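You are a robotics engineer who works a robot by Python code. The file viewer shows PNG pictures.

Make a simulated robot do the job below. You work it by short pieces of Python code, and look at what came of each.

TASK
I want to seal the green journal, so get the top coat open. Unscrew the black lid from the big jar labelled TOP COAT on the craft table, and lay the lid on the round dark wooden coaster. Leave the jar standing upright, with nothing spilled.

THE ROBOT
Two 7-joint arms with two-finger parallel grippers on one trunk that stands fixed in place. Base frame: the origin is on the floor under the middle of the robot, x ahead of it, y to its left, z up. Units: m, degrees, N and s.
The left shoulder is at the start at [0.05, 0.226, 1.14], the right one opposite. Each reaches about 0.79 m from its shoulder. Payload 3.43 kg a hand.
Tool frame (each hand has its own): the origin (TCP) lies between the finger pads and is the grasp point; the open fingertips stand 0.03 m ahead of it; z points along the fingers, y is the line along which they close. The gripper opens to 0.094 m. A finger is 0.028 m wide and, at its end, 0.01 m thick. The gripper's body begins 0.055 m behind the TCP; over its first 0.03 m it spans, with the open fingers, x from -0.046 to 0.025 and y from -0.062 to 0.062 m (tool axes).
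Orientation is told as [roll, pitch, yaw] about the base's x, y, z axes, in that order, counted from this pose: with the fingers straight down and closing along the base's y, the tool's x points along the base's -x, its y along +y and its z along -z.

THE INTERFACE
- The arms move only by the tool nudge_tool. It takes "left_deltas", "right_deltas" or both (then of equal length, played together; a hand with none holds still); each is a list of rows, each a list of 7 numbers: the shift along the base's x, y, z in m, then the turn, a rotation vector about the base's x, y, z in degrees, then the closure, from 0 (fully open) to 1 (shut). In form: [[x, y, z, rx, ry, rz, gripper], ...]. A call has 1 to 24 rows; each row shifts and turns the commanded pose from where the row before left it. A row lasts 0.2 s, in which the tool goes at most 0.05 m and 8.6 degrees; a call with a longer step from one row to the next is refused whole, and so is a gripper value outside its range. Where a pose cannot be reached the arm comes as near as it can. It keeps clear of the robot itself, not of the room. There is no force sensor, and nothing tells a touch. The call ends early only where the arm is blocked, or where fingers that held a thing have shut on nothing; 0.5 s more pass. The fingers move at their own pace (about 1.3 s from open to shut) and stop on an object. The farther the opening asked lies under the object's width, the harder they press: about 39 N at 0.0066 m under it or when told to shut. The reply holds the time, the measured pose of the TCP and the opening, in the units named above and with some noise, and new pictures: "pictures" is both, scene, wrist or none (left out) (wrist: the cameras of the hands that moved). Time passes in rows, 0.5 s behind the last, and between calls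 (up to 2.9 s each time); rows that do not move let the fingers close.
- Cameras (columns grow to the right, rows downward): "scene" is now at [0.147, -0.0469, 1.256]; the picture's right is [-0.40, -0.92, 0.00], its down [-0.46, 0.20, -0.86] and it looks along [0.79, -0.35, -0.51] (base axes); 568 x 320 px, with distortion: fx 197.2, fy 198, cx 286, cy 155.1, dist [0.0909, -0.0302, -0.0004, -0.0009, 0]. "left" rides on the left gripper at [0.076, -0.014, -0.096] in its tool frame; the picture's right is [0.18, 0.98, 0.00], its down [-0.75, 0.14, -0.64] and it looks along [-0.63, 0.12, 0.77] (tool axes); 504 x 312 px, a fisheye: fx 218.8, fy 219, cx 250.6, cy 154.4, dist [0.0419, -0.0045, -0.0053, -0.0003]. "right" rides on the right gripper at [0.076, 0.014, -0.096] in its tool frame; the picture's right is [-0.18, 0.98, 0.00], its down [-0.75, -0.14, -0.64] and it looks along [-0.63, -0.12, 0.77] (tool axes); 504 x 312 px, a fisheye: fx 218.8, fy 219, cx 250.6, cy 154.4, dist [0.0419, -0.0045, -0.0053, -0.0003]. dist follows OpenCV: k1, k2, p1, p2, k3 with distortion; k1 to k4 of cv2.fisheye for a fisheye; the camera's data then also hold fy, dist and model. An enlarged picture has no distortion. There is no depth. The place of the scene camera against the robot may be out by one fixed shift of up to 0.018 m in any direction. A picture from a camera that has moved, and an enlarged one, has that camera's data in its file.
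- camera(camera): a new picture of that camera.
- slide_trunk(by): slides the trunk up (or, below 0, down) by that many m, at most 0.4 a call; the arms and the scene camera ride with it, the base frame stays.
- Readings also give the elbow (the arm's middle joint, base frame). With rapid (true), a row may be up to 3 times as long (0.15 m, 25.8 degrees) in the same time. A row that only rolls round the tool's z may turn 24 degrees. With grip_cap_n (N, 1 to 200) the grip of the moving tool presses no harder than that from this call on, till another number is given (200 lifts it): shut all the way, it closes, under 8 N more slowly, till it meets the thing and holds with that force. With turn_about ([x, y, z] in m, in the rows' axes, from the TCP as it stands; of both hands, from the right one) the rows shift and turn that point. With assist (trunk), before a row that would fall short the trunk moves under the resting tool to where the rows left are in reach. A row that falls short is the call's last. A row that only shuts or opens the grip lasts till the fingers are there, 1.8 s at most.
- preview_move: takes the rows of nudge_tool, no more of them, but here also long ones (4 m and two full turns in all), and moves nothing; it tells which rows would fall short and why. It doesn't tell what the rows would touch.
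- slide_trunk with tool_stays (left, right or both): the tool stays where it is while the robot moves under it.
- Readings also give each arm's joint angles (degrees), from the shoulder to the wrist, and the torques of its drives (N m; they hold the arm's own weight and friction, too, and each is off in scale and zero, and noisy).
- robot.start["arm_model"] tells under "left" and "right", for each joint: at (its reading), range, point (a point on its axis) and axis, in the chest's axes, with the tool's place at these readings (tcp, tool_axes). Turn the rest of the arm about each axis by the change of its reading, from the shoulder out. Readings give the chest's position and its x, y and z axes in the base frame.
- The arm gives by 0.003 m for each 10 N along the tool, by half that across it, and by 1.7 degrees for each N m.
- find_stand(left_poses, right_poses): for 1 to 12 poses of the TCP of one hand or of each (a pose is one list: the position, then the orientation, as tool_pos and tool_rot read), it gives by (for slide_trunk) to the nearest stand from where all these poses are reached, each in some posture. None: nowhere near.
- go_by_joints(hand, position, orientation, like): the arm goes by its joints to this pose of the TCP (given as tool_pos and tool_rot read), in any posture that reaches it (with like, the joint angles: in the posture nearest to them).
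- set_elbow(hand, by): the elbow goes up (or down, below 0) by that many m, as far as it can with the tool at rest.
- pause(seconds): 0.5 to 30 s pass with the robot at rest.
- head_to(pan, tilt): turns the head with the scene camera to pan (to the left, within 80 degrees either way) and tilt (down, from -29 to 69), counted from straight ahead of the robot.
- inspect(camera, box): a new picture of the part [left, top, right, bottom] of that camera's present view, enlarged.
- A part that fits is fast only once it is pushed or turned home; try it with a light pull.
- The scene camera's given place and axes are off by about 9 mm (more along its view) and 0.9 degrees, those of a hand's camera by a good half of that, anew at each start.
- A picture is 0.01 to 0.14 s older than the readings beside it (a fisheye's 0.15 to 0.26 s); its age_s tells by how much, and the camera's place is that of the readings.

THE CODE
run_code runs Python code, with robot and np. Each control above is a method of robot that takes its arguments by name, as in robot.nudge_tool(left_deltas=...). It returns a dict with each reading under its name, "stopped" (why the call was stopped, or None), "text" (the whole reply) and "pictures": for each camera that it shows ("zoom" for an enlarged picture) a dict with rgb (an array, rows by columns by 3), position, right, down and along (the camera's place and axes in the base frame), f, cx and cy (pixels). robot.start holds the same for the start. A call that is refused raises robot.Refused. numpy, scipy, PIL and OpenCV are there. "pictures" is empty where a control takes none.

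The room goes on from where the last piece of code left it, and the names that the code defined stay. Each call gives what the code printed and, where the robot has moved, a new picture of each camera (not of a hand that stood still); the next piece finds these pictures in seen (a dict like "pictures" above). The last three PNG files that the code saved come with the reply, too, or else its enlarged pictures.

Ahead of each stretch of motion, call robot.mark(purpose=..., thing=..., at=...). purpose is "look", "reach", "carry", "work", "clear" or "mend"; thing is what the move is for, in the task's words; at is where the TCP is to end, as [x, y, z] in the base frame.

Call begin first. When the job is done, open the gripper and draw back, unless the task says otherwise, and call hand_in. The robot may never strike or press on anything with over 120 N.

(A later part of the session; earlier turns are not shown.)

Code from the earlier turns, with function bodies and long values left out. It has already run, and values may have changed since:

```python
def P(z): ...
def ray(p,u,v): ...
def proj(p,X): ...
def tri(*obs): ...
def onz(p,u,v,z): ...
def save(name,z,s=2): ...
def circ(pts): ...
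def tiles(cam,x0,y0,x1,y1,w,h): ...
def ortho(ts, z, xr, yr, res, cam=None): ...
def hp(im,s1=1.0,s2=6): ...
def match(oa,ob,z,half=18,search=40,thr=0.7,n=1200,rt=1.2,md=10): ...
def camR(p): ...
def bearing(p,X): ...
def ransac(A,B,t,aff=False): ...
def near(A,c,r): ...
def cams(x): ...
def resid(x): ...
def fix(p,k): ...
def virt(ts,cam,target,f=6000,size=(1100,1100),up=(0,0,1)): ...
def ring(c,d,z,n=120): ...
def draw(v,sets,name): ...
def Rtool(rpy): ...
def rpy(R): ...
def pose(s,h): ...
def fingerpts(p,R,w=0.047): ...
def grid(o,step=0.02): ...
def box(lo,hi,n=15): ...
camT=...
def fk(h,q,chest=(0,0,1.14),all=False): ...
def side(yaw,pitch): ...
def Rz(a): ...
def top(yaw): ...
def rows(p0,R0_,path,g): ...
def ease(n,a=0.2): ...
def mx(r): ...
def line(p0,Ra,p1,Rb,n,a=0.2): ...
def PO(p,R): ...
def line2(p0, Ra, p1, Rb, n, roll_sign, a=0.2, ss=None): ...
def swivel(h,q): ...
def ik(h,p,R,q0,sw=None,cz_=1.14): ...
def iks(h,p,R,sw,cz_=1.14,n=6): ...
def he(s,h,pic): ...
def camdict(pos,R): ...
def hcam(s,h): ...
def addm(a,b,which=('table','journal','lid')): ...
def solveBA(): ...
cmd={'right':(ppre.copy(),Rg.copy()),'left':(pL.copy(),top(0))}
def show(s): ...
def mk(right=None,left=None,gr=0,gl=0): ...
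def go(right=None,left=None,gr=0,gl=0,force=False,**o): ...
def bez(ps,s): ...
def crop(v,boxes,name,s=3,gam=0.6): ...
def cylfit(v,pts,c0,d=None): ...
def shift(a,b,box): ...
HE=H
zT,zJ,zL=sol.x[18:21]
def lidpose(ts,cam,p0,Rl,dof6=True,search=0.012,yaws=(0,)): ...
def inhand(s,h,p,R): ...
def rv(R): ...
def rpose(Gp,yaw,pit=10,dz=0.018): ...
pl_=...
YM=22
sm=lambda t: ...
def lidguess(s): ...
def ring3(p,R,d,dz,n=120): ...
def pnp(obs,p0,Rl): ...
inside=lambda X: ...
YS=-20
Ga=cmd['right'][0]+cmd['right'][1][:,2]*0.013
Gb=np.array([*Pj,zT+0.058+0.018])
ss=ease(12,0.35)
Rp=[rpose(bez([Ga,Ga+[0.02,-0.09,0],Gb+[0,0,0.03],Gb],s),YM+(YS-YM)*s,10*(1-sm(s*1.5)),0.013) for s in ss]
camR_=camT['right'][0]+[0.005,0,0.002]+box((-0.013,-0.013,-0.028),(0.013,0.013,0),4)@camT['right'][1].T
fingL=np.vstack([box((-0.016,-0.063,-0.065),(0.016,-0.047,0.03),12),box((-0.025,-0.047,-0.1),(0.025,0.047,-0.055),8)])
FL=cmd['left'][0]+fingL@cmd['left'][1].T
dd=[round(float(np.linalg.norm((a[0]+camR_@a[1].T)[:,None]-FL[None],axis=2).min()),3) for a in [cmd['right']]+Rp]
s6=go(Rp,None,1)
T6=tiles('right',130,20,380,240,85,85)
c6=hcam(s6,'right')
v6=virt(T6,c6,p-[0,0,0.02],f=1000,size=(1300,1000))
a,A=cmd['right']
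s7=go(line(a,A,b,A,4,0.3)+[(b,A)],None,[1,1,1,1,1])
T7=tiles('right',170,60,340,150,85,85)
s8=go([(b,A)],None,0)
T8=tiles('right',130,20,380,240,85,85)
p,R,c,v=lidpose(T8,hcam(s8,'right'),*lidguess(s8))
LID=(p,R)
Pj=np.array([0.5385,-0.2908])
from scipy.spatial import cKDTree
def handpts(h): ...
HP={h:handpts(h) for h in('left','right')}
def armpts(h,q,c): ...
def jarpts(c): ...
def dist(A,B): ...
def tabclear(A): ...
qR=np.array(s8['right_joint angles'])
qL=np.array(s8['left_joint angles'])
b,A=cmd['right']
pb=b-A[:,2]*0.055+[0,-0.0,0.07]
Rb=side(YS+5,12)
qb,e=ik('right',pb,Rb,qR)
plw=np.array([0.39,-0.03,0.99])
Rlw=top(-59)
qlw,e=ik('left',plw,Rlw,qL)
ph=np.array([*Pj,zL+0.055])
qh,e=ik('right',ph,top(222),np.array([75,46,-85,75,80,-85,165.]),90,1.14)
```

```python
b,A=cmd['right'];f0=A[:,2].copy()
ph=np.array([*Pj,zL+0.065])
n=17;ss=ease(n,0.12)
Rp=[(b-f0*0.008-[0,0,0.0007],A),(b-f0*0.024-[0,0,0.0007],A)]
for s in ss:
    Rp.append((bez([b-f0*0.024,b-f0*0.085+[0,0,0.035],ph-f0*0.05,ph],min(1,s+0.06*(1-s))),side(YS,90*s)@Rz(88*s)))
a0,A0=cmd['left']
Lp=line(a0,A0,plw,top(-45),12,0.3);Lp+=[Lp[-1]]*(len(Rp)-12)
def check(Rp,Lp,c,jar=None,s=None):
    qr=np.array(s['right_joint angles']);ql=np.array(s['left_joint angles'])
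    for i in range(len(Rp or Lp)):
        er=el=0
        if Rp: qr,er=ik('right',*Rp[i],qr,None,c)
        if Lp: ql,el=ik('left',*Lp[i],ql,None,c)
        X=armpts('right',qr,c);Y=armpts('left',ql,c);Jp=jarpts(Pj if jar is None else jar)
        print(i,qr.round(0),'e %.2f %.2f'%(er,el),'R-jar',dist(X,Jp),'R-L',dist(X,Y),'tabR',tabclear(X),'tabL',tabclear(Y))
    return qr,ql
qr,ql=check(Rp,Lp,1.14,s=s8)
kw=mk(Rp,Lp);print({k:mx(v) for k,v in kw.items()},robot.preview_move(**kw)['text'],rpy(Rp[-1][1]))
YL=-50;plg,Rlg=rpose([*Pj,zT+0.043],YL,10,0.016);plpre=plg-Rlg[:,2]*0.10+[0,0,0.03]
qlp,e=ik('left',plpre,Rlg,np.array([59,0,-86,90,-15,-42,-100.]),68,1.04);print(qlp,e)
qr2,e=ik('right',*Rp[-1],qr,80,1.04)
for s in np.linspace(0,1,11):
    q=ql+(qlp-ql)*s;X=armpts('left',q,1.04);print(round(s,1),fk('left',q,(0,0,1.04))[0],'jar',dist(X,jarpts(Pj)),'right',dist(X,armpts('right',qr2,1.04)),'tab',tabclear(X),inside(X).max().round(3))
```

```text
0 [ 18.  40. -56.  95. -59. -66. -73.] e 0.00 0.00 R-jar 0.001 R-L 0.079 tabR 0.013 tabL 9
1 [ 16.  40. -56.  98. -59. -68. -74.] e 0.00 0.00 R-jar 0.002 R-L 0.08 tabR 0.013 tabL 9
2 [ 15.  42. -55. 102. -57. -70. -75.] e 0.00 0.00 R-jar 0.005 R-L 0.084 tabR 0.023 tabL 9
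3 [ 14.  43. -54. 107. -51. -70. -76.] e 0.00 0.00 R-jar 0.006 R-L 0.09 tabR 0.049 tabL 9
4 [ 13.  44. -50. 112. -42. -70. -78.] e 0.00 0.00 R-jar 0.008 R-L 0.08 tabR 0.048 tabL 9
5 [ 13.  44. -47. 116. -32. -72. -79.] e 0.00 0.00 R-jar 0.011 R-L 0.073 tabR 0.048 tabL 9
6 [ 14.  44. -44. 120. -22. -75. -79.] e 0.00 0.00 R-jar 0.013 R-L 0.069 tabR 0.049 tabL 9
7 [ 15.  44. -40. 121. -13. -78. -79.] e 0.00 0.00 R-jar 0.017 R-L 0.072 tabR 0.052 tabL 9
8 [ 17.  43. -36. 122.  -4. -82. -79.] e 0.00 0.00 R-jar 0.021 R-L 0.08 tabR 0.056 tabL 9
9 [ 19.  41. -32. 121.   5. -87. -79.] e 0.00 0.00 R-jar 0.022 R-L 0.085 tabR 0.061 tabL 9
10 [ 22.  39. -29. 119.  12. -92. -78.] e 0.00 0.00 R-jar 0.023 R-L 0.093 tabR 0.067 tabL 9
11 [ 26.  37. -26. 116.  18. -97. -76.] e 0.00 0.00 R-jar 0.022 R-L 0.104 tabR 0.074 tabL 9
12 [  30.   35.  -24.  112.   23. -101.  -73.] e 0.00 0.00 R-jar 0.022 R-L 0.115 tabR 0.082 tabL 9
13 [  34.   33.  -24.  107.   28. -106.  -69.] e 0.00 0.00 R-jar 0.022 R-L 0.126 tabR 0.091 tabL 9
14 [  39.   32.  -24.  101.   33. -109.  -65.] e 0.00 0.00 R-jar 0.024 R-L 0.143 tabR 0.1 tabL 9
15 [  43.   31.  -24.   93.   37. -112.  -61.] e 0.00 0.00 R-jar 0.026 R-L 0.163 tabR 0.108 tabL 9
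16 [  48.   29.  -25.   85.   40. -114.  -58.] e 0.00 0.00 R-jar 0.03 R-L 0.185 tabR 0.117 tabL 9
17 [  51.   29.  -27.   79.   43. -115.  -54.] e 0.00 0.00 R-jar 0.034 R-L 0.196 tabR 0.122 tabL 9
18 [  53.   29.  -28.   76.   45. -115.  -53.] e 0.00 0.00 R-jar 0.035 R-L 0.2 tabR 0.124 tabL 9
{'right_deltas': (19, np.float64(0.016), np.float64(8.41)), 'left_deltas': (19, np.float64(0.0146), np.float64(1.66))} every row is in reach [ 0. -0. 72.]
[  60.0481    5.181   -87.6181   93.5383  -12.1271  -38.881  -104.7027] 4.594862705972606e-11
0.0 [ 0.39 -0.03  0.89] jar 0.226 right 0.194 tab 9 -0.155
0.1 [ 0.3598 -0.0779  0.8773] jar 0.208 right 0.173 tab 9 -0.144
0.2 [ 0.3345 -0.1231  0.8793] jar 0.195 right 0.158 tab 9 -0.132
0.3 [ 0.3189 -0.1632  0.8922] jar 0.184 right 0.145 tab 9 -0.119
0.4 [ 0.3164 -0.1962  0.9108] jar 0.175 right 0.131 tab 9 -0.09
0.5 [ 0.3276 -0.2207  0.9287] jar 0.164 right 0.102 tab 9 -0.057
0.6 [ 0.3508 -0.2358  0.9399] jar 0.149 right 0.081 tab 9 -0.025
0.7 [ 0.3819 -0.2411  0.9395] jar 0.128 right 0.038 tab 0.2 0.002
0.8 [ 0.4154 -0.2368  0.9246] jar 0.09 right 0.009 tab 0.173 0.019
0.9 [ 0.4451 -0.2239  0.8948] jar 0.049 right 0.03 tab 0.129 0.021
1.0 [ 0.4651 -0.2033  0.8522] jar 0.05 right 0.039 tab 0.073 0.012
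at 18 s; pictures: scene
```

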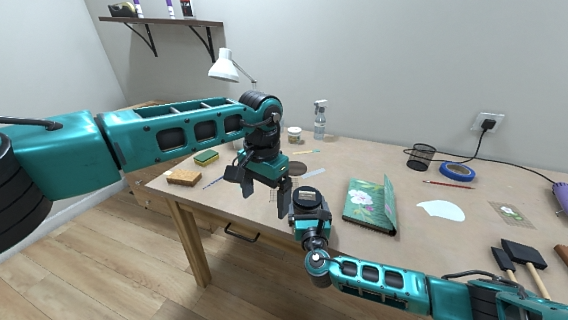

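```python
Rp=[(b-f0*0.008-[0,0,0.0007],A),(b-f0*0.028-[0,0,0.0007],A)]
for s in ss:
    Rp.append((bez([b-f0*0.028,b-f0*0.10+[0,0,0.035],ph-f0*0.05,ph],min(1,s+0.07*(1-s))),side(YS,90*s)@Rz(88*s)))
robot.mark(purpose='reach',thing='black lid of the TOP COAT jar',at=[*map(float,Pj),float(zL+0.015)])
s9=go(Rp,Lp,0,0)
print(swivel('right',s9['right_joint angles']))
```

```text
{'right_deltas': (19, np.float64(0.02), np.float64(8.41)), 'left_deltas': (19, np.float64(0.0146), np.float64(1.66))}
left [0.3889, -0.0298, 0.9917] [0.2, -0.1, -45.1] open 0.0941 q [101.3, 10.5, -94.8, 97.0, -79.5, 86.0, -139.4] tq [12.38, 1.12, 5.4, -1.58, 0.05, -0.05, 0.1] el [0.3478, 0.2609, 1.1966] err mm [-1.1  0.2  1.7] deg [ 0.07 -0.21 -0.1 ]
right [0.5407, -0.2915, 0.9132] [0.2, 0.1, 71.7] open 0.0942 q [54.2, 29.9, -30.7, 75.6, 46.6, -114.1, -52.3] tq [13.4, 2.08, 4.59, 4.52, -0.02, 0.06, -0.02] el [0.2766, -0.368, 0.9983] err mm [ 2.2 -0.7  0.6] deg [-0.03  0.22 -0.3 ]
t 22.0 stopped None chest [0.0001, -0.0004, 1.1397]
41.80894153882453
at 22 s; pictures: scene, right, left
```

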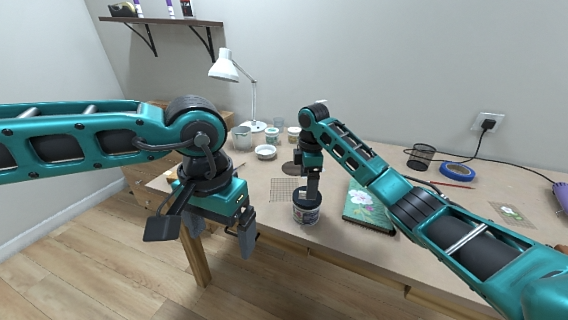

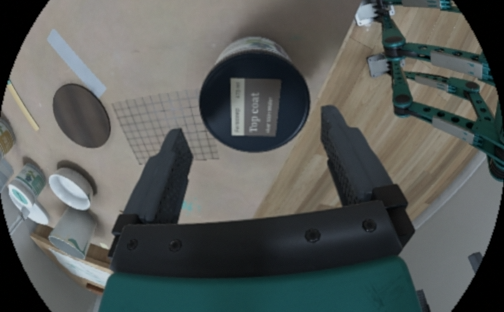

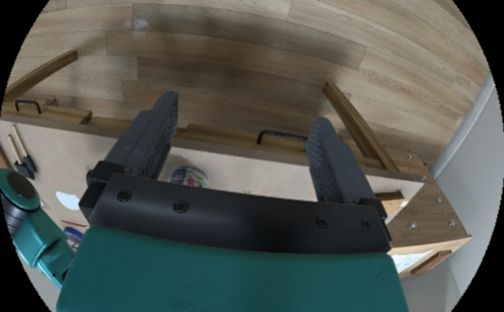

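```python
se=robot.set_elbow(hand='right',by=0.12);show(se);print(swivel('right',se['right_joint angles']))
robot.mark(purpose='reach',thing='big jar labelled TOP COAT (to hold it with the left hand)',at=[*map(float,plg)])
s10=robot.slide_trunk(by=-0.11,tool_stays='right')
cmd['left']=(cmd['left'][0]-[0,0,0.11],cmd['left'][1]);show(s10);print(swivel('right',s10['right_joint angles']),s10['trunk travel left (down, up)'])
T10=tiles('right',180,20,330,170,85,85)
p,R,c,v=lidpose(T10,hcam(s10,'right'),*LID,dof6=False);print(p,rv(R),c,inhand(s10,'right',p,R)[0])
cZ=s10['chest position'][2];ql=np.array(s10['left_joint angles']);qr=np.array(s10['right_joint angles'])
for back in(0.11,0.14):
    plpre=plg-Rlg[:,2]*back+[0,0,0.02]
    qlp,e=ik('left',plpre,Rlg,np.array([59,0,-86,90,-15,-42,-100.]),68,cZ);print(qlp,e)
    for s in np.linspace(0,1,11):
        q=ql+(qlp-ql)*s;X=armpts('left',q,cZ);print(round(s,1),fk('left',q,(0,0,cZ))[0],'jar',dist(X,jarpts(Pj)),'right',dist(X,armpts('right',qr,cZ)),'tab',tabclear(X),inside(X).max().round(3))
```

```text
left [0.389, -0.0298, 0.9916] [0.2, -0.1, -45.1] open 0.0941 q [101.2, 10.5, -95.0, 97.0, -79.6, 85.8, -139.4] tq [12.15, 0.84, 5.49, -1.31, 0.04, -0.03, 0.13] el [0.3478, 0.2609, 1.1966] err mm [-1.   0.2  1.6] deg [ 0.07 -0.21 -0.1 ]
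right [0.5404, -0.2916, 0.9127] [0.1, 0.1, 71.8] open 0.0942 q [82.6, 44.6, -85.2, 75.7, 85.0, -88.4, -40.8] tq [13.24, 0.91, 6.57, 1.18, -0.08, 0.04, -0.07] el [0.2775, -0.4281, 1.113] err mm [ 1.9 -0.8  0.1] deg [-0.06  0.13 -0.2 ]
t 23.9 stopped None chest [0.0005, 0.0007, 1.1419]
87.13804373783594
left [0.3896, -0.0289, 0.8808] [0.2, -0.1, -45.1] open 0.0941 q [101.6, 10.4, -95.1, 97.0, -79.3, 85.7, -139.4] tq [12.2, 0.29, 4.99, -1.8, 0.03, -0.08, 0.09] el [0.3447, 0.2614, 1.0895] err mm [-0.4  1.1  0.8] deg [ 0.07 -0.21 -0.1 ]
right [0.5404, -0.2915, 0.9136] [0.0, 0.1, 71.9] open 0.0942 q [94.2, 43.7, -82.8, 74.4, 90.2, -100.7, -41.0] tq [13.51, -0.62, 6.06, 0.46, -0.02, 0.16, -0.01] el [0.2806, -0.4193, 1.0479] err mm [ 1.9 -0.7  1. ] deg [-0.1   0.03 -0.1 ]
t 26.2 stopped None chest [0.0002, -0.0008, 1.0299]
83.65223844864555 [-0.058, 0.209]
[ 0.5379 -0.2892  0.8476] [ 0.05 -0.1  21.95] 0.8698927164077759 [-0.0016  0.0031  0.066 ]
[  59.8335    6.7041  -87.6796   96.2584  -12.0656  -40.0589 -104.9863] 6.955114246685857e-11
0.0 [ 0.3892 -0.0303  0.8808] jar 0.222 right 0.194 tab 9 -0.156
0.1 [ 0.3582 -0.0776  0.8678] jar 0.205 right 0.175 tab 9 -0.146
0.2 [ 0.332  -0.1222  0.8698] jar 0.194 right 0.161 tab 9 -0.135
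0.3 [ 0.3157 -0.1616  0.8829] jar 0.184 right 0.149 tab 9 -0.122
0.4 [ 0.3125 -0.1939  0.9017] jar 0.176 right 0.136 tab 9 -0.095
0.5 [ 0.3232 -0.2175  0.9199] jar 0.165 right 0.113 tab 9 -0.062
0.6 [ 0.346  -0.2316  0.9314] jar 0.15 right 0.088 tab 9 -0.031
0.7 [ 0.3769 -0.236   0.9311] jar 0.125 right 0.047 tab 9 -0.005
0.8 [ 0.41   -0.2309  0.9163] jar 0.086 right 0.017 tab 0.165 0.011
0.9 [ 0.4393 -0.2171  0.8865] jar 0.049 right 0.034 tab 0.121 0.012
1.0 [ 0.4587 -0.1957  0.8439] jar 0.058 right 0.052 tab 0.065 0.002
[  59.1423   11.1412  -87.8938  104.009   -12.1007  -43.3238 -105.6893] 1.2416949480949503e-11
0.0 [ 0.3892 -0.0303  0.8808] jar 0.222 right 0.194 tab 9 -0.156
0.1 [ 0.3557 -0.0762  0.8674] jar 0.208 right 0.178 tab 9 -0.149
0.2 [ 0.3269 -0.119   0.8696] jar 0.199 right 0.167 tab 9 -0.141
0.3 [ 0.3081 -0.1563  0.8836] jar 0.192 right 0.159 tab 9 -0.131
0.4 [ 0.3029 -0.1861  0.9036] jar 0.187 right 0.149 tab 9 -0.108
0.5 [ 0.3119 -0.2071  0.9229] jar 0.179 right 0.121 tab 9 -0.079
0.6 [ 0.3333 -0.2186  0.9353] jar 0.166 right 0.102 tab 9 -0.05
0.7 [ 0.3628 -0.2204  0.9356] jar 0.14 right 0.065 tab 9 -0.027
0.8 [ 0.3946 -0.2128  0.921 ] jar 0.103 right 0.041 tab 9 -0.013
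0.9 [ 0.4222 -0.1967  0.8914] jar 0.073 right 0.055 tab 9 -0.014
1.0 [ 0.4397 -0.1731  0.8492] jar 0.085 right 0.072 tab 9 -0.028
at 26 s; pictures: scene, left, 383_zoom.png, 384_zoom.png, 385_zoom.png
```

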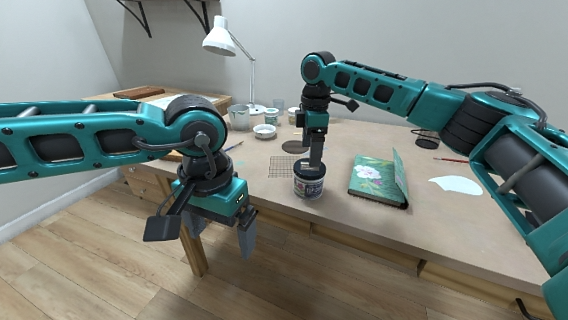

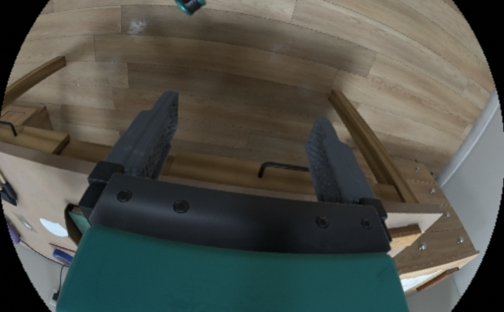

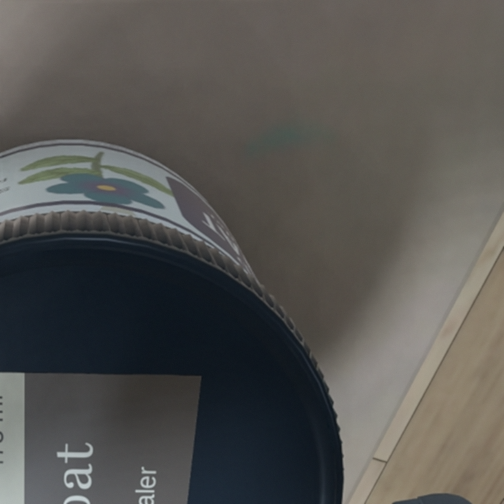

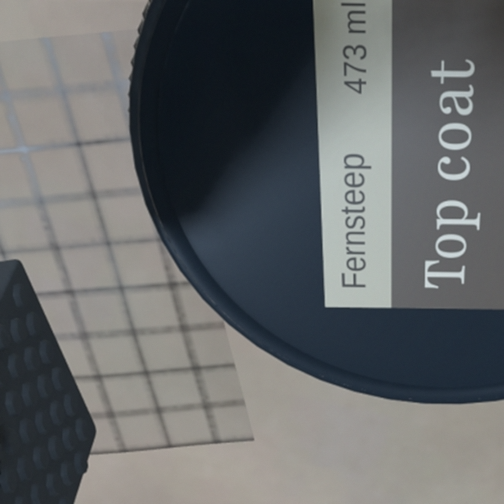

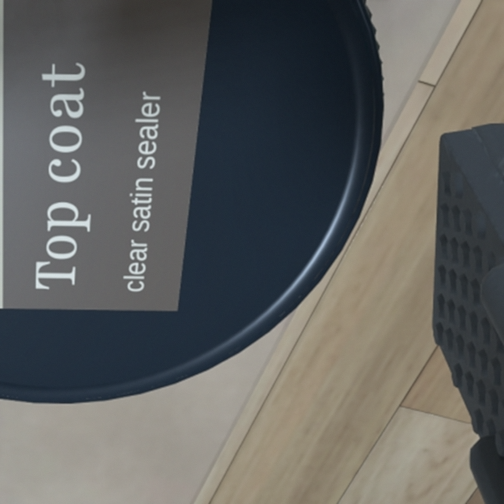

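```python
plpre=plg-Rlg[:,2]*0.14+[0,0,0.008]
qlp,e=ik('left',plpre,Rlg,qlp,68,cZ)
s11=robot.go_by_joints(hand='left',position=[*map(float,plpre)],orientation=[*map(float,rpy(Rlg))],like=[*map(float,qlp)])
cmd['left']=(plpre,Rlg);show(s11)
T11=tiles('left',40,20,480,260,85,85);c11=hcam(s11,'left')
p,R,c,v=lidpose(T11,c11,*LID,dof6=False);print(p,rv(R),c,inhand(s11,'left',p,R)[0])
v11=virt(T11,c11,pose(s11,'left')[0]+Rlg[:,2]*0.04,f=1200,size=(1400,1000))
draw(v11,[(ring(Pj,0.092,zL-0.002),(255,0,0)),(ring(Pj,0.090,zT+0.004),(0,255,0)),(fingerpts(*pose(s11,'left')),(255,0,0))],'a.png')
```

```text
left [0.4402, -0.1725, 0.8368] [0.1, 80.1, 130.2] open 0.0941 q [58.1, 11.1, -88.8, 102.8, -14.6, -42.5, -104.0] tq [11.26, -3.09, 5.07, 2.43, -0.58, 0.22, 0.09] el [0.3074, 0.263, 0.8729] err mm [ 0.5  0.6 -0.4] deg [-0.09 -0.05  0.1 ]
right [0.5404, -0.2914, 0.9129] [0.0, 0.1, 71.9] open 0.0942 q [94.1, 43.8, -82.8, 74.4, 90.2, -100.6, -41.0] tq [13.75, -0.43, 6.08, 0.26, 0.0, 0.03, -0.02] el [0.2797, -0.4214, 1.0499] err mm [ 1.9 -0.6  0.3] deg [-0.1   0.03 -0.1 ]
t 29.7 stopped None chest [0.0002, -0.0008, 1.03]
[ 0.5409 -0.2903  0.8462] [ 0.05 -0.1  21.87] 0.9351698160171509 [ 0.0359 -0.0011  0.151 ]
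at 30 s; pictures: scene, left, a.png
```

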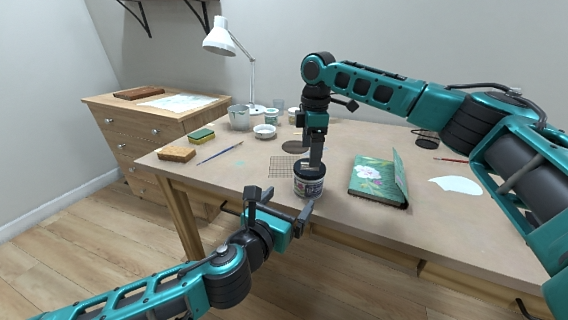

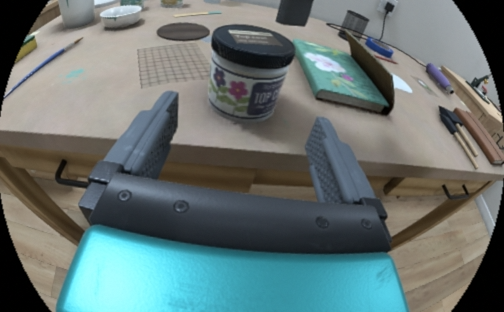

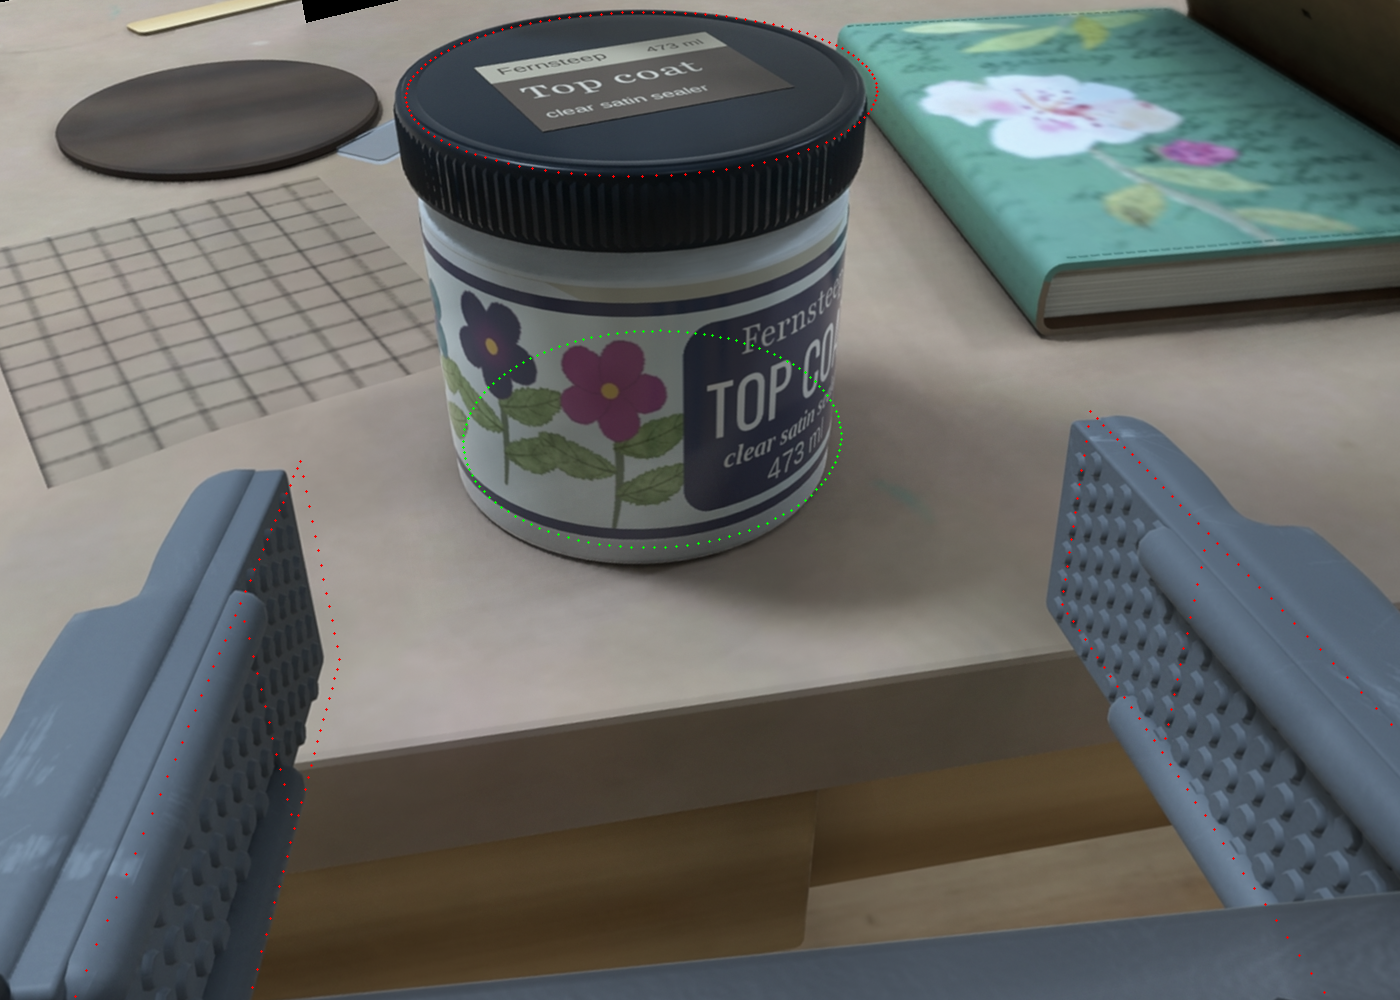

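```python
HE['left']=(HE['left'][0]+[0,0.0018,0],HE['left'][1])
fl=np.array([np.cos(np.radians(YL)),np.sin(np.radians(YL)),0])
plg,Rlg=rpose([*Pj,zT+0.045],YL,10,0.010);plg=plg+Rlg[:,1]*0.0005
pln=plg-fl*0.033
n=11;ss=ease(n,0.2)
Lp=[(bez([plpre,pln-fl*0.05,pln],s),Rlg) for s in ease(n,0.3)]
a,A=cmd['right'];Y0=-137;ph2=np.array([Pj[0]-0.002,Pj[1]+0.0015,zL+0.037])
Rp=[(a+(ph2-a)*s,top(72+(Y0-72)*s)) for s in ss]
Rp+=[Rp[-1]]*2;Lp+=[Lp[-1]]*2
s12=go(Rp,Lp,0,0)
T12=tiles('left',90,0,410,260,85,85);c12=hcam(s12,'left')
T12r=tiles('right',130,20,380,230,85,85);c12r=hcam(s12,'right')
p,R,c,v=lidpose(T12,c12,*LID,dof6=False);print('left',p,rv(R),c,inhand(s12,'left',p-[0,0,0.0435],R)[0]);pl_,Rl_=p,R
p,R,c,v=lidpose(T12r,c12r,*LID,dof6=False);print('right',p,rv(R),c,inhand(s12,'right',p,R)[0])
v12=virt(T12,c12,[*Pj,0.82],f=1000,size=(1400,1100))
draw(v12,[(ring3(pl_,Rl_,0.092,-0.002),(255,0,0)),(ring3(pl_,Rl_,0.090,-0.0435),(0,255,0)),(fingerpts(*pose(s12,'left')),(255,0,0)),(fingerpts(*pose(s12,'right')),(255,255,0))],'a.png')
v12r=virt(T12r,c12r,p,f=1200,size=(1400,1100))
draw(v12r,[(ring3(p,R,0.092,-0.003),(255,0,0)),(fingerpts(*pose(s12,'right')),(255,255,0))],'b.png')
```

```text
{'right_deltas': (13, np.float64(0.0032), np.float64(23.7)), 'left_deltas': (13, np.float64(0.0163), np.float64(0.0))}
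Traceback (most recent call last):
  File "code41", line 11, in <module>
    s12=go(Rp,Lp,0,0)
  File "code19", line 19, in go
    s=robot.nudge_tool(**kw,**o)
Refused: row 2 steps farther than a row can; nothing moved
at 30 s; pictures: scene
```

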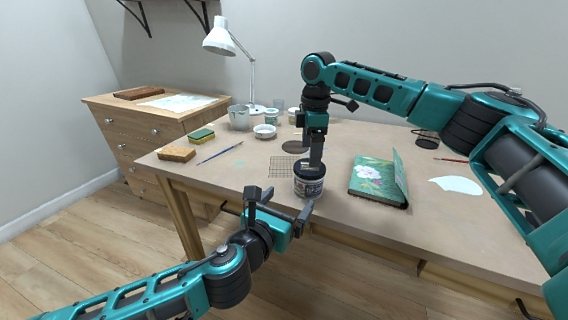

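```python
steps=np.array([8,17,23.4,23.4,23.4,23.4,23.4,23.4,23.4,20,8,4.]);steps*=209/steps.sum();yaws=72-np.cumsum(steps)
Lp=[(bez([plpre,pln-fl*0.05,pln],s),Rlg) for s in ease(12,0.3)];Lp+=[Lp[-1]]*2
for mode in ('zshift','pure'):
    if mode=='zshift': Rp=[(np.r_[ph2[:2],a[2]+(ph2[2]-a[2])*s],top(y)) for s,y in zip(ease(12),yaws)]
    else: Rp=[(a+(ph2-a)*s,top(y)) for s,y in zip([0.3]*10+[0.75,1],yaws)]
    Rp+=[Rp[-1]]*2
    try: s12=go(Rp,Lp,0,0);print(mode);break
    except robot.Refused as e: print(mode,e)
T12=tiles('left',90,0,410,260,85,85);c12=hcam(s12,'left')
T12r=tiles('right',130,20,380,230,85,85);c12r=hcam(s12,'right')
p,R,c,v=lidpose(T12,c12,*LID,dof6=False);print('left',p,rv(R),c,inhand(s12,'left',p-[0,0,0.0435],R)[0]);pl_,Rl_=p,R
p,R,c,v=lidpose(T12r,c12r,*LID,dof6=False);print('right',p,rv(R),c,inhand(s12,'right',p,R)[0])
v12=virt(T12,c12,[*Pj,0.82],f=1000,size=(1400,1100))
draw(v12,[(ring3(pl_,Rl_,0.092,-0.002),(255,0,0)),(ring3(pl_,Rl_,0.090,-0.0435),(0,255,0)),(fingerpts(*pose(s12,'left')),(255,0,0)),(fingerpts(*pose(s12,'right')),(255,255,0))],'a.png')
v12r=virt(T12r,c12r,p,f=1200,size=(1400,1100))
draw(v12r,[(ring3(p,R,0.092,-0.003),(255,0,0)),(fingerpts(*pose(s12,'right')),(255,255,0))],'b.png')
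```

```text
{'right_deltas': (14, np.float64(0.0029), np.float64(22.15)), 'left_deltas': (14, np.float64(0.0147), np.float64(0.0))}
zshift row 3 steps farther than a row can; nothing moved
{'right_deltas': (14, np.float64(0.0127), np.float64(22.15)), 'left_deltas': (14, np.float64(0.0147), np.float64(0.0))}
left [0.5106, -0.2576, 0.8061] [-0.6, 80.0, 129.4] open 0.0941 q [57.9, -7.8, -86.4, 67.7, -19.6, -26.2, -99.6] tq [11.54, -5.1, 4.78, 2.65, -0.46, -0.02, 0.17] el [0.3027, 0.167, 0.8725] err mm [0.  0.7 0.3] deg [ 0.07 -0.08 -0.01]
right [0.5382, -0.2906, 0.8854] [-0.1, 0.0, -137.2] open 0.0942 q [91.0, 45.0, -83.3, 76.8, 89.1, -97.4, 168.9] tq [13.77, -0.73, 6.28, 0.26, 0.04, 0.09, -0.06] el [0.2773, -0.4285, 1.0373] err mm [ 1.7 -1.3  0.8] deg [ 0.07  0.07 -0.2 ]
t 32.6 stopped None chest [-0.0009, -0.0007, 1.0322]
pure
left [ 0.6732 -0.411   0.7766] [ 0.05 -0.1  20.87] 0.5709233283996582 [-0.0334 -0.0259  0.2314]
right [ 0.5371 -0.2919  0.8469] [ 0.05 -0.1  21.74] 0.9660518169403076 [-0.0017  0.0003  0.0385]
at 33 s; pictures: scene, right, left, a.png, b.png
```

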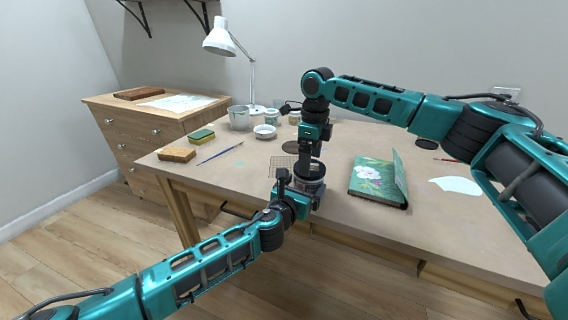

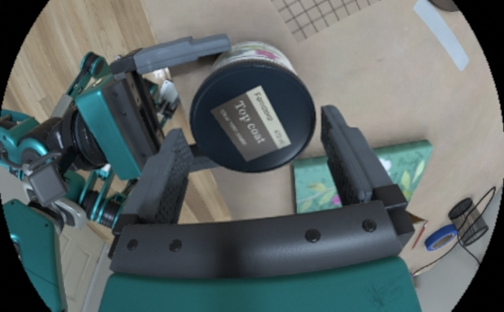

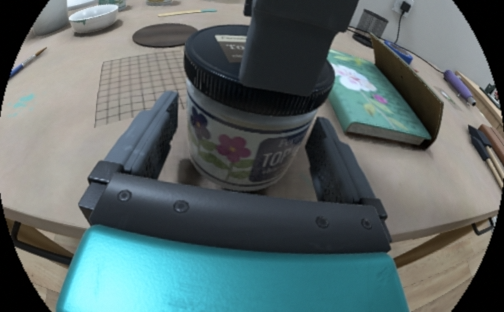

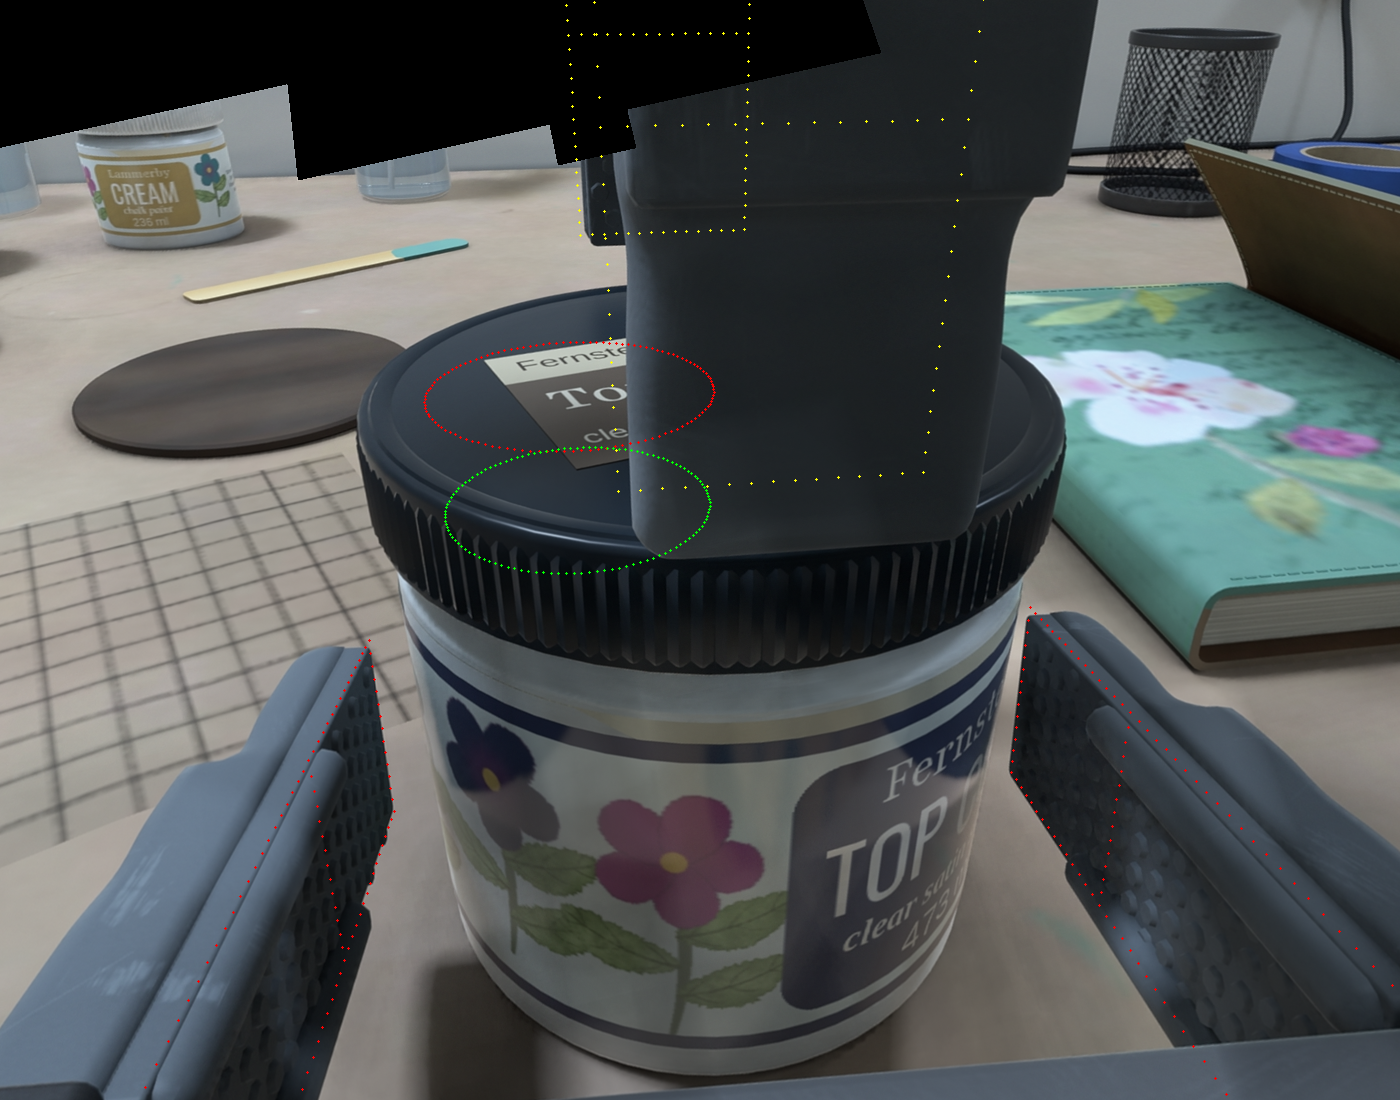

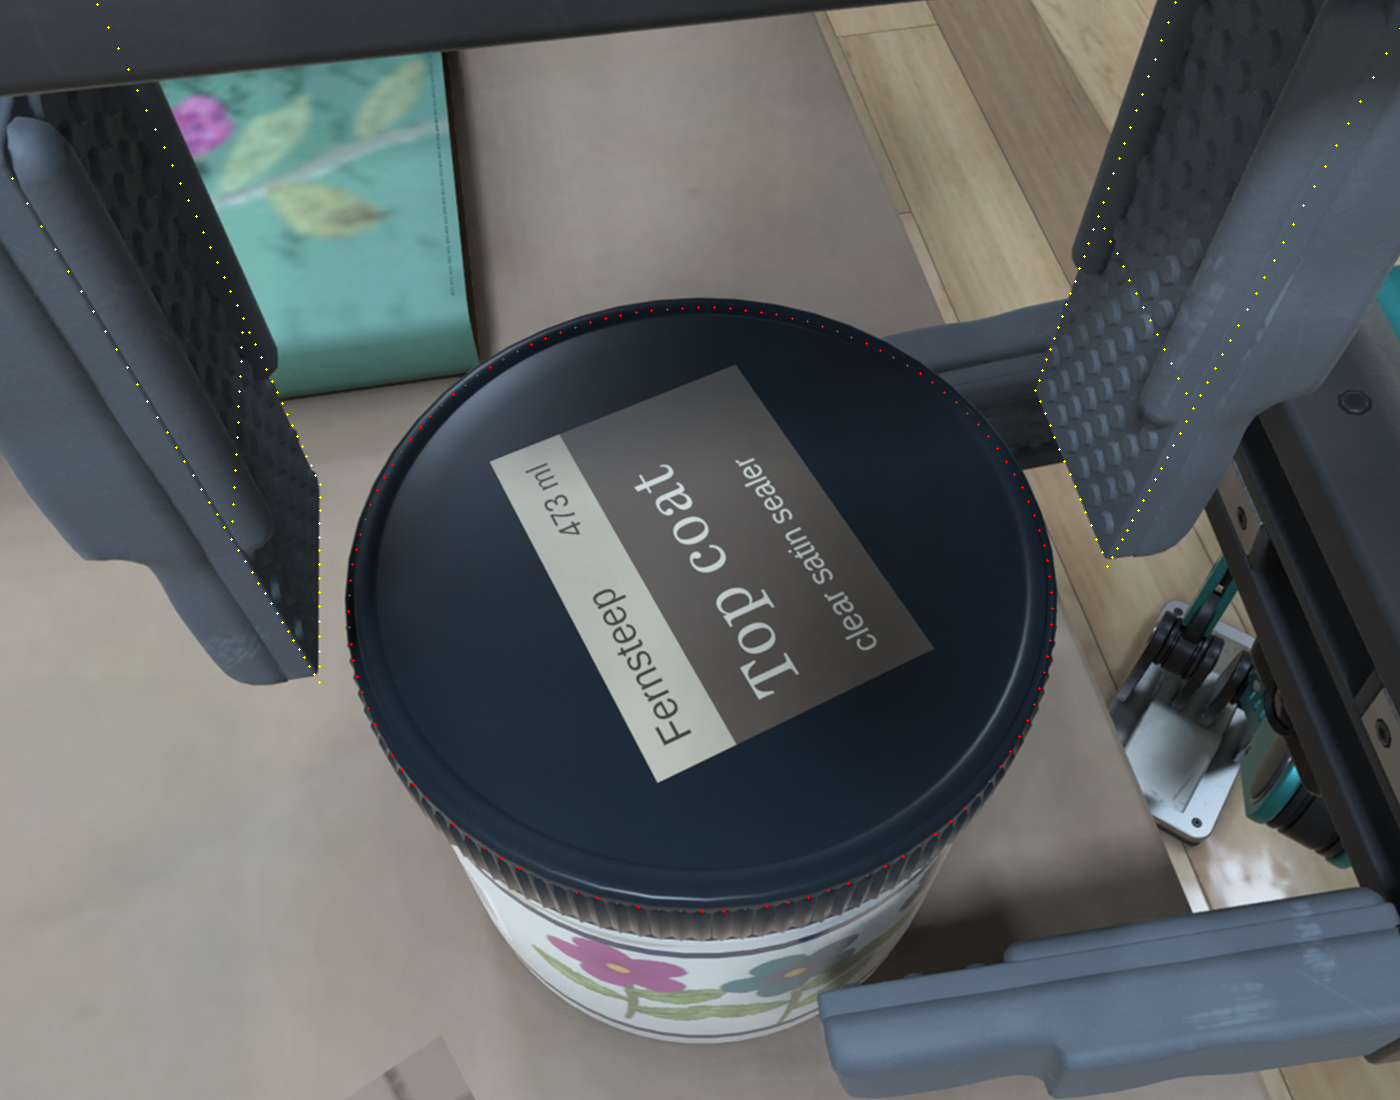

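```python
lat=-Rlg[:2,1]
xx,f=cylfit(v12,[(412,640),(455,890),(1018,625),(968,855)],Pj);print(xx,f,'jar left of tool by',xx[0]+(Pj-pose(s12,'left')[0][:2])@(-pose(s12,'left')[1][:2,1]))
xx,f=cylfit(v12,[(357,450),(371,520),(1066,450),(1052,520)],Pj);print(xx,f,'lid left of tool by',xx[0]+(Pj-pose(s12,'left')[0][:2])@(-pose(s12,'left')[1][:2,1]))
crop(v12,[(340,570,500,930),(920,570,1080,930)],'a.png')
```

```text
[-0.0016  0.0888] [-0.2202  0.22    0.2889 -0.2887] jar left of tool by -0.001560740473996775
[-0.0014  0.0927] [ 0.0218 -0.0218 -0.0321  0.0321] lid left of tool by -0.0013960683740984622
at 33 s; pictures: a.png
```

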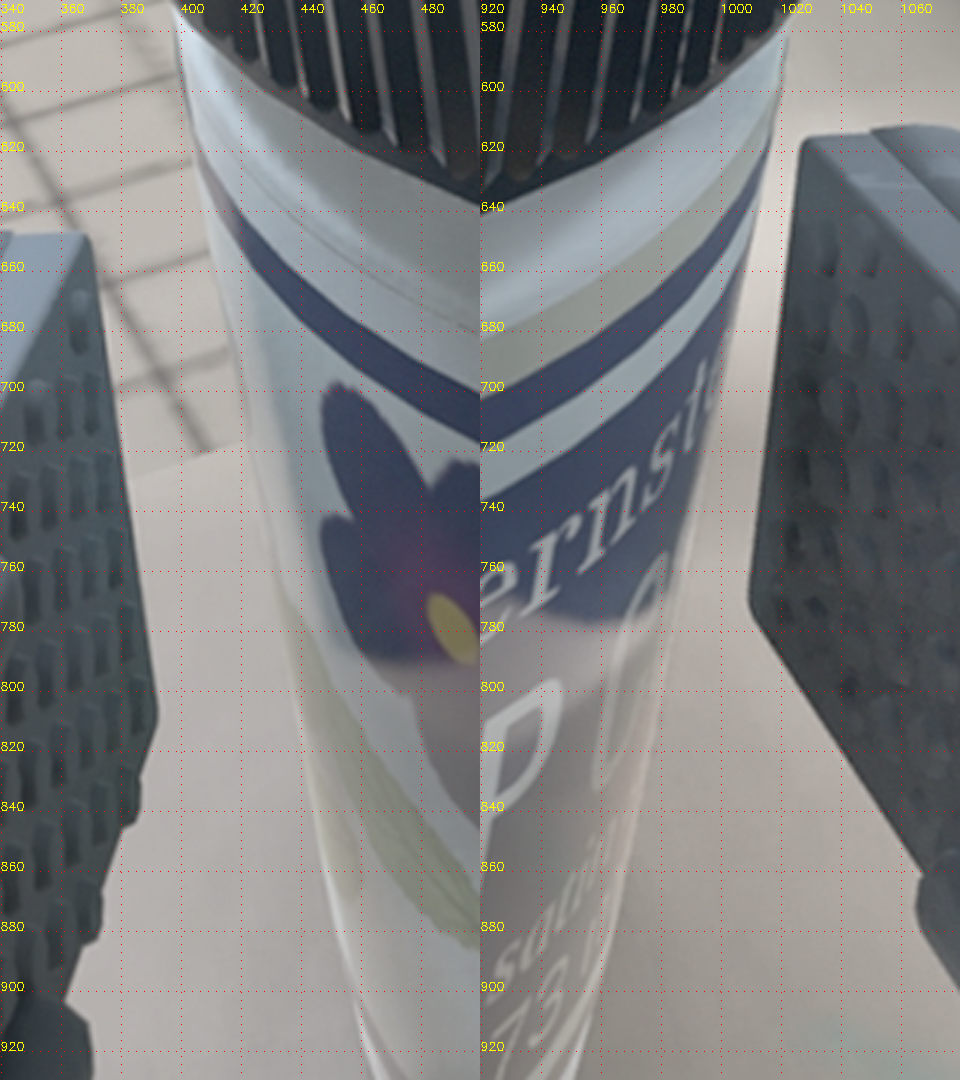

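```python
plg2=plg+Rlg[:,1]*0.0015
Lp=[(bez([pln,pln+Rlg[:,1]*0.0022+fl*0.008,plg2],s),Rlg) for s in ease(7,0.3)]+[(plg2,Rlg)]
robot.mark(purpose='reach',thing='big jar labelled TOP COAT (to hold it with the left hand)',at=[*map(float,plg2)])
s13=go(None,Lp,0,0)
def rlid(s,guess,dof6=False,yaws=(0,),box=(160,20,360,220)):
    T=tiles('right',*box,85,85);p,R,c,v=lidpose(T,hcam(s,'right'),*guess,dof6=dof6,yaws=yaws);print('lid',p,rv(R),round(c,3),'in right',inhand(s,'right',p,R)[0]);return p,R,T
p,R,_=rlid(s13,LID)
assert np.linalg.norm(p[:2]-Pj)<0.005
s14=go(None,[cmd['left']],0,1)
p,R,T14=rlid(s14,LID);LID=(p,R)
save('a.png',robot.inspect(camera='right',box=[60,0,360,230]))
```

```text
{'left_deltas': (8, np.float64(0.0081), np.float64(0.0))}
left [0.5304, -0.2848, 0.8044] [-0.5, 80.0, 129.5] open 0.0941 q [58.6, -15.2, -84.7, 54.7, -21.7, -20.5, -98.0] tq [12.5, -5.94, 4.04, 2.63, -0.3, 0.07, 0.15] el [0.2948, 0.1288, 0.8824] err mm [-0.2 -0.3 -1.4] deg [ 0.06 -0.07 -0.01]
right [0.5383, -0.2904, 0.8856] [-0.1, 0.0, -136.9] open 0.0942 q [91.0, 45.0, -83.3, 76.8, 89.1, -97.4, 168.8] tq [13.48, -0.21, 6.29, 0.31, -0.01, 0.11, -0.05] el [0.278, -0.4248, 1.0376] err mm [ 1.8 -1.1  1. ] deg [0.07 0.07 0.1 ]
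t 34.3 stopped None chest [-0.0009, -0.0008, 1.0322]
lid [ 0.5367 -0.2917  0.8473] [ 0.05 -0.1  22.08] 0.966 in right [-0.0021 -0.0001  0.0383]
{'left_deltas': (1, np.float64(0.0), np.float64(0.0))}
left [0.5306, -0.2845, 0.8044] [-0.5, 80.0, 129.6] open 0.0897 q [58.6, -15.2, -84.7, 54.7, -21.7, -20.5, -98.0] tq [12.31, -5.87, 3.75, 2.66, -0.3, 0.1, 0.14] el [0.2948, 0.1288, 0.8824] err mm [-0.   0.  -1.4] deg [ 0.06 -0.07  0.09]
right [0.5383, -0.2904, 0.8856] [-0.1, 0.0, -136.9] open 0.0942 q [91.0, 45.0, -83.3, 76.8, 89.1, -97.4, 168.8] tq [13.68, -0.16, 6.23, 0.33, 0.02, 0.09, -0.01] el [0.278, -0.4248, 1.0376] err mm [ 1.8 -1.1  1. ] deg [0.07 0.07 0.1 ]
t 35.3 stopped None chest [-0.0009, -0.0007, 1.0322]
lid [ 0.5357 -0.2928  0.8472] [ 0.05 -0.1  22.  ] 0.957 in right [-0.0036  0.      0.0384]
at 35 s; pictures: scene, left, a.png
```

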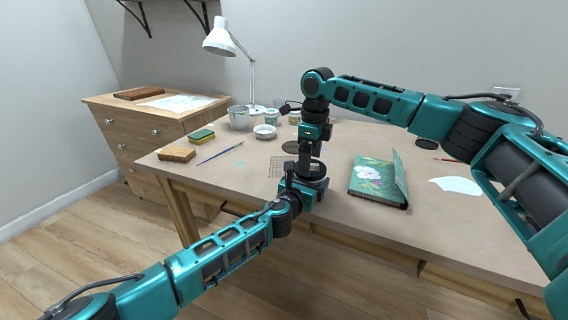

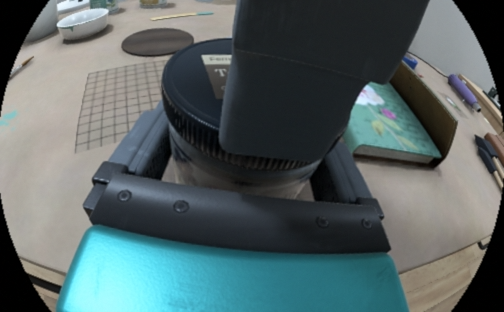

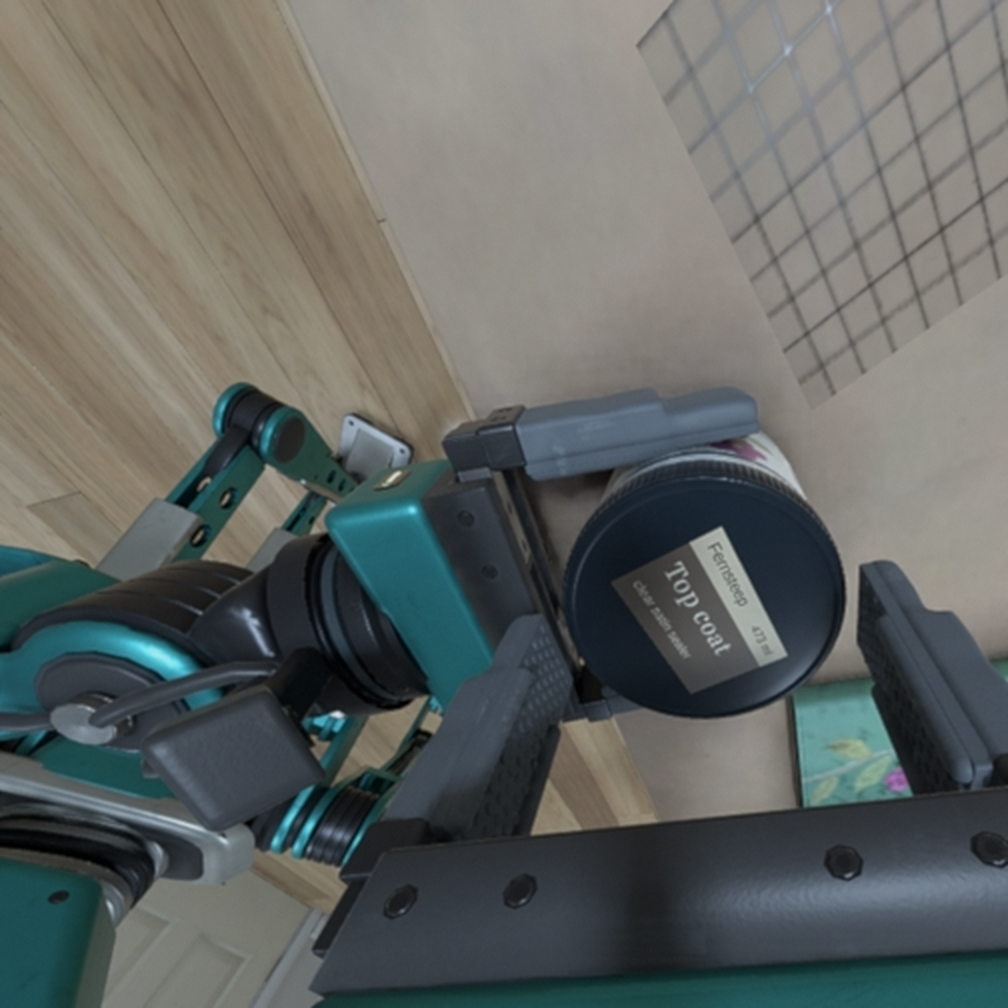

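```python
a,A=cmd['right'];pt=a+A[:,0]*-0.0025+A[:,1]*-0.0001-[0,0,0.0245]
Rp=[(bez([a,np.r_[pt[:2],a[2]-0.004],pt],s),A) for s in ease(6,0.3)]+[(pt,A)]
robot.mark(purpose='reach',thing='black lid of the TOP COAT jar',at=[*map(float,pt)])
s15=go(Rp,None,0)
p,R,T15=rlid(s15,LID,box=(150,40,370,230))
v15=virt(T15,hcam(s15,'right'),p,f=1100,size=(1400,1100))
draw(v15,[(ring3(p,R,0.092,-0.003),(255,0,0)),(fingerpts(*pose(s15,'right')),(255,255,0))],'b.png')
save('a.png',robot.inspect(camera='scene',box=[260,140,370,220]))
```

```text
{'right_deltas': (7, np.float64(0.007), np.float64(0.0))}
left [0.5306, -0.2845, 0.8044] [-0.1, 80.0, 129.9] open 0.0897 q [58.5, -15.2, -84.5, 54.7, -21.9, -20.5, -97.9] tq [12.28, -5.46, 3.79, 3.13, -0.44, 0.04, 0.11] el [0.2956, 0.129, 0.8834] err mm [-0.   0.  -1.4] deg [ 0.01 -0.01 -0.  ]
right [0.5368, -0.2904, 0.8612] [0.1, -0.1, -137.1] open 0.0942 q [88.3, 45.3, -83.7, 77.4, 87.6, -94.7, 168.9] tq [13.29, -0.44, 6.75, 0.3, 0.08, 0.01, -0.07] el [0.277, -0.4288, 1.0248] err mm [2.2 0.5 1.1] deg [-0.14  0.01 -0.1 ]
t 37.2 stopped None chest [-0.0009, -0.0007, 1.0319]
lid [ 0.5341 -0.2921  0.8494] [ 0.05 -0.1  22.19] 0.881 in right [-0.0031 -0.0006  0.0119]
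at 37 s; pictures: scene, right, b.png, a.png
```

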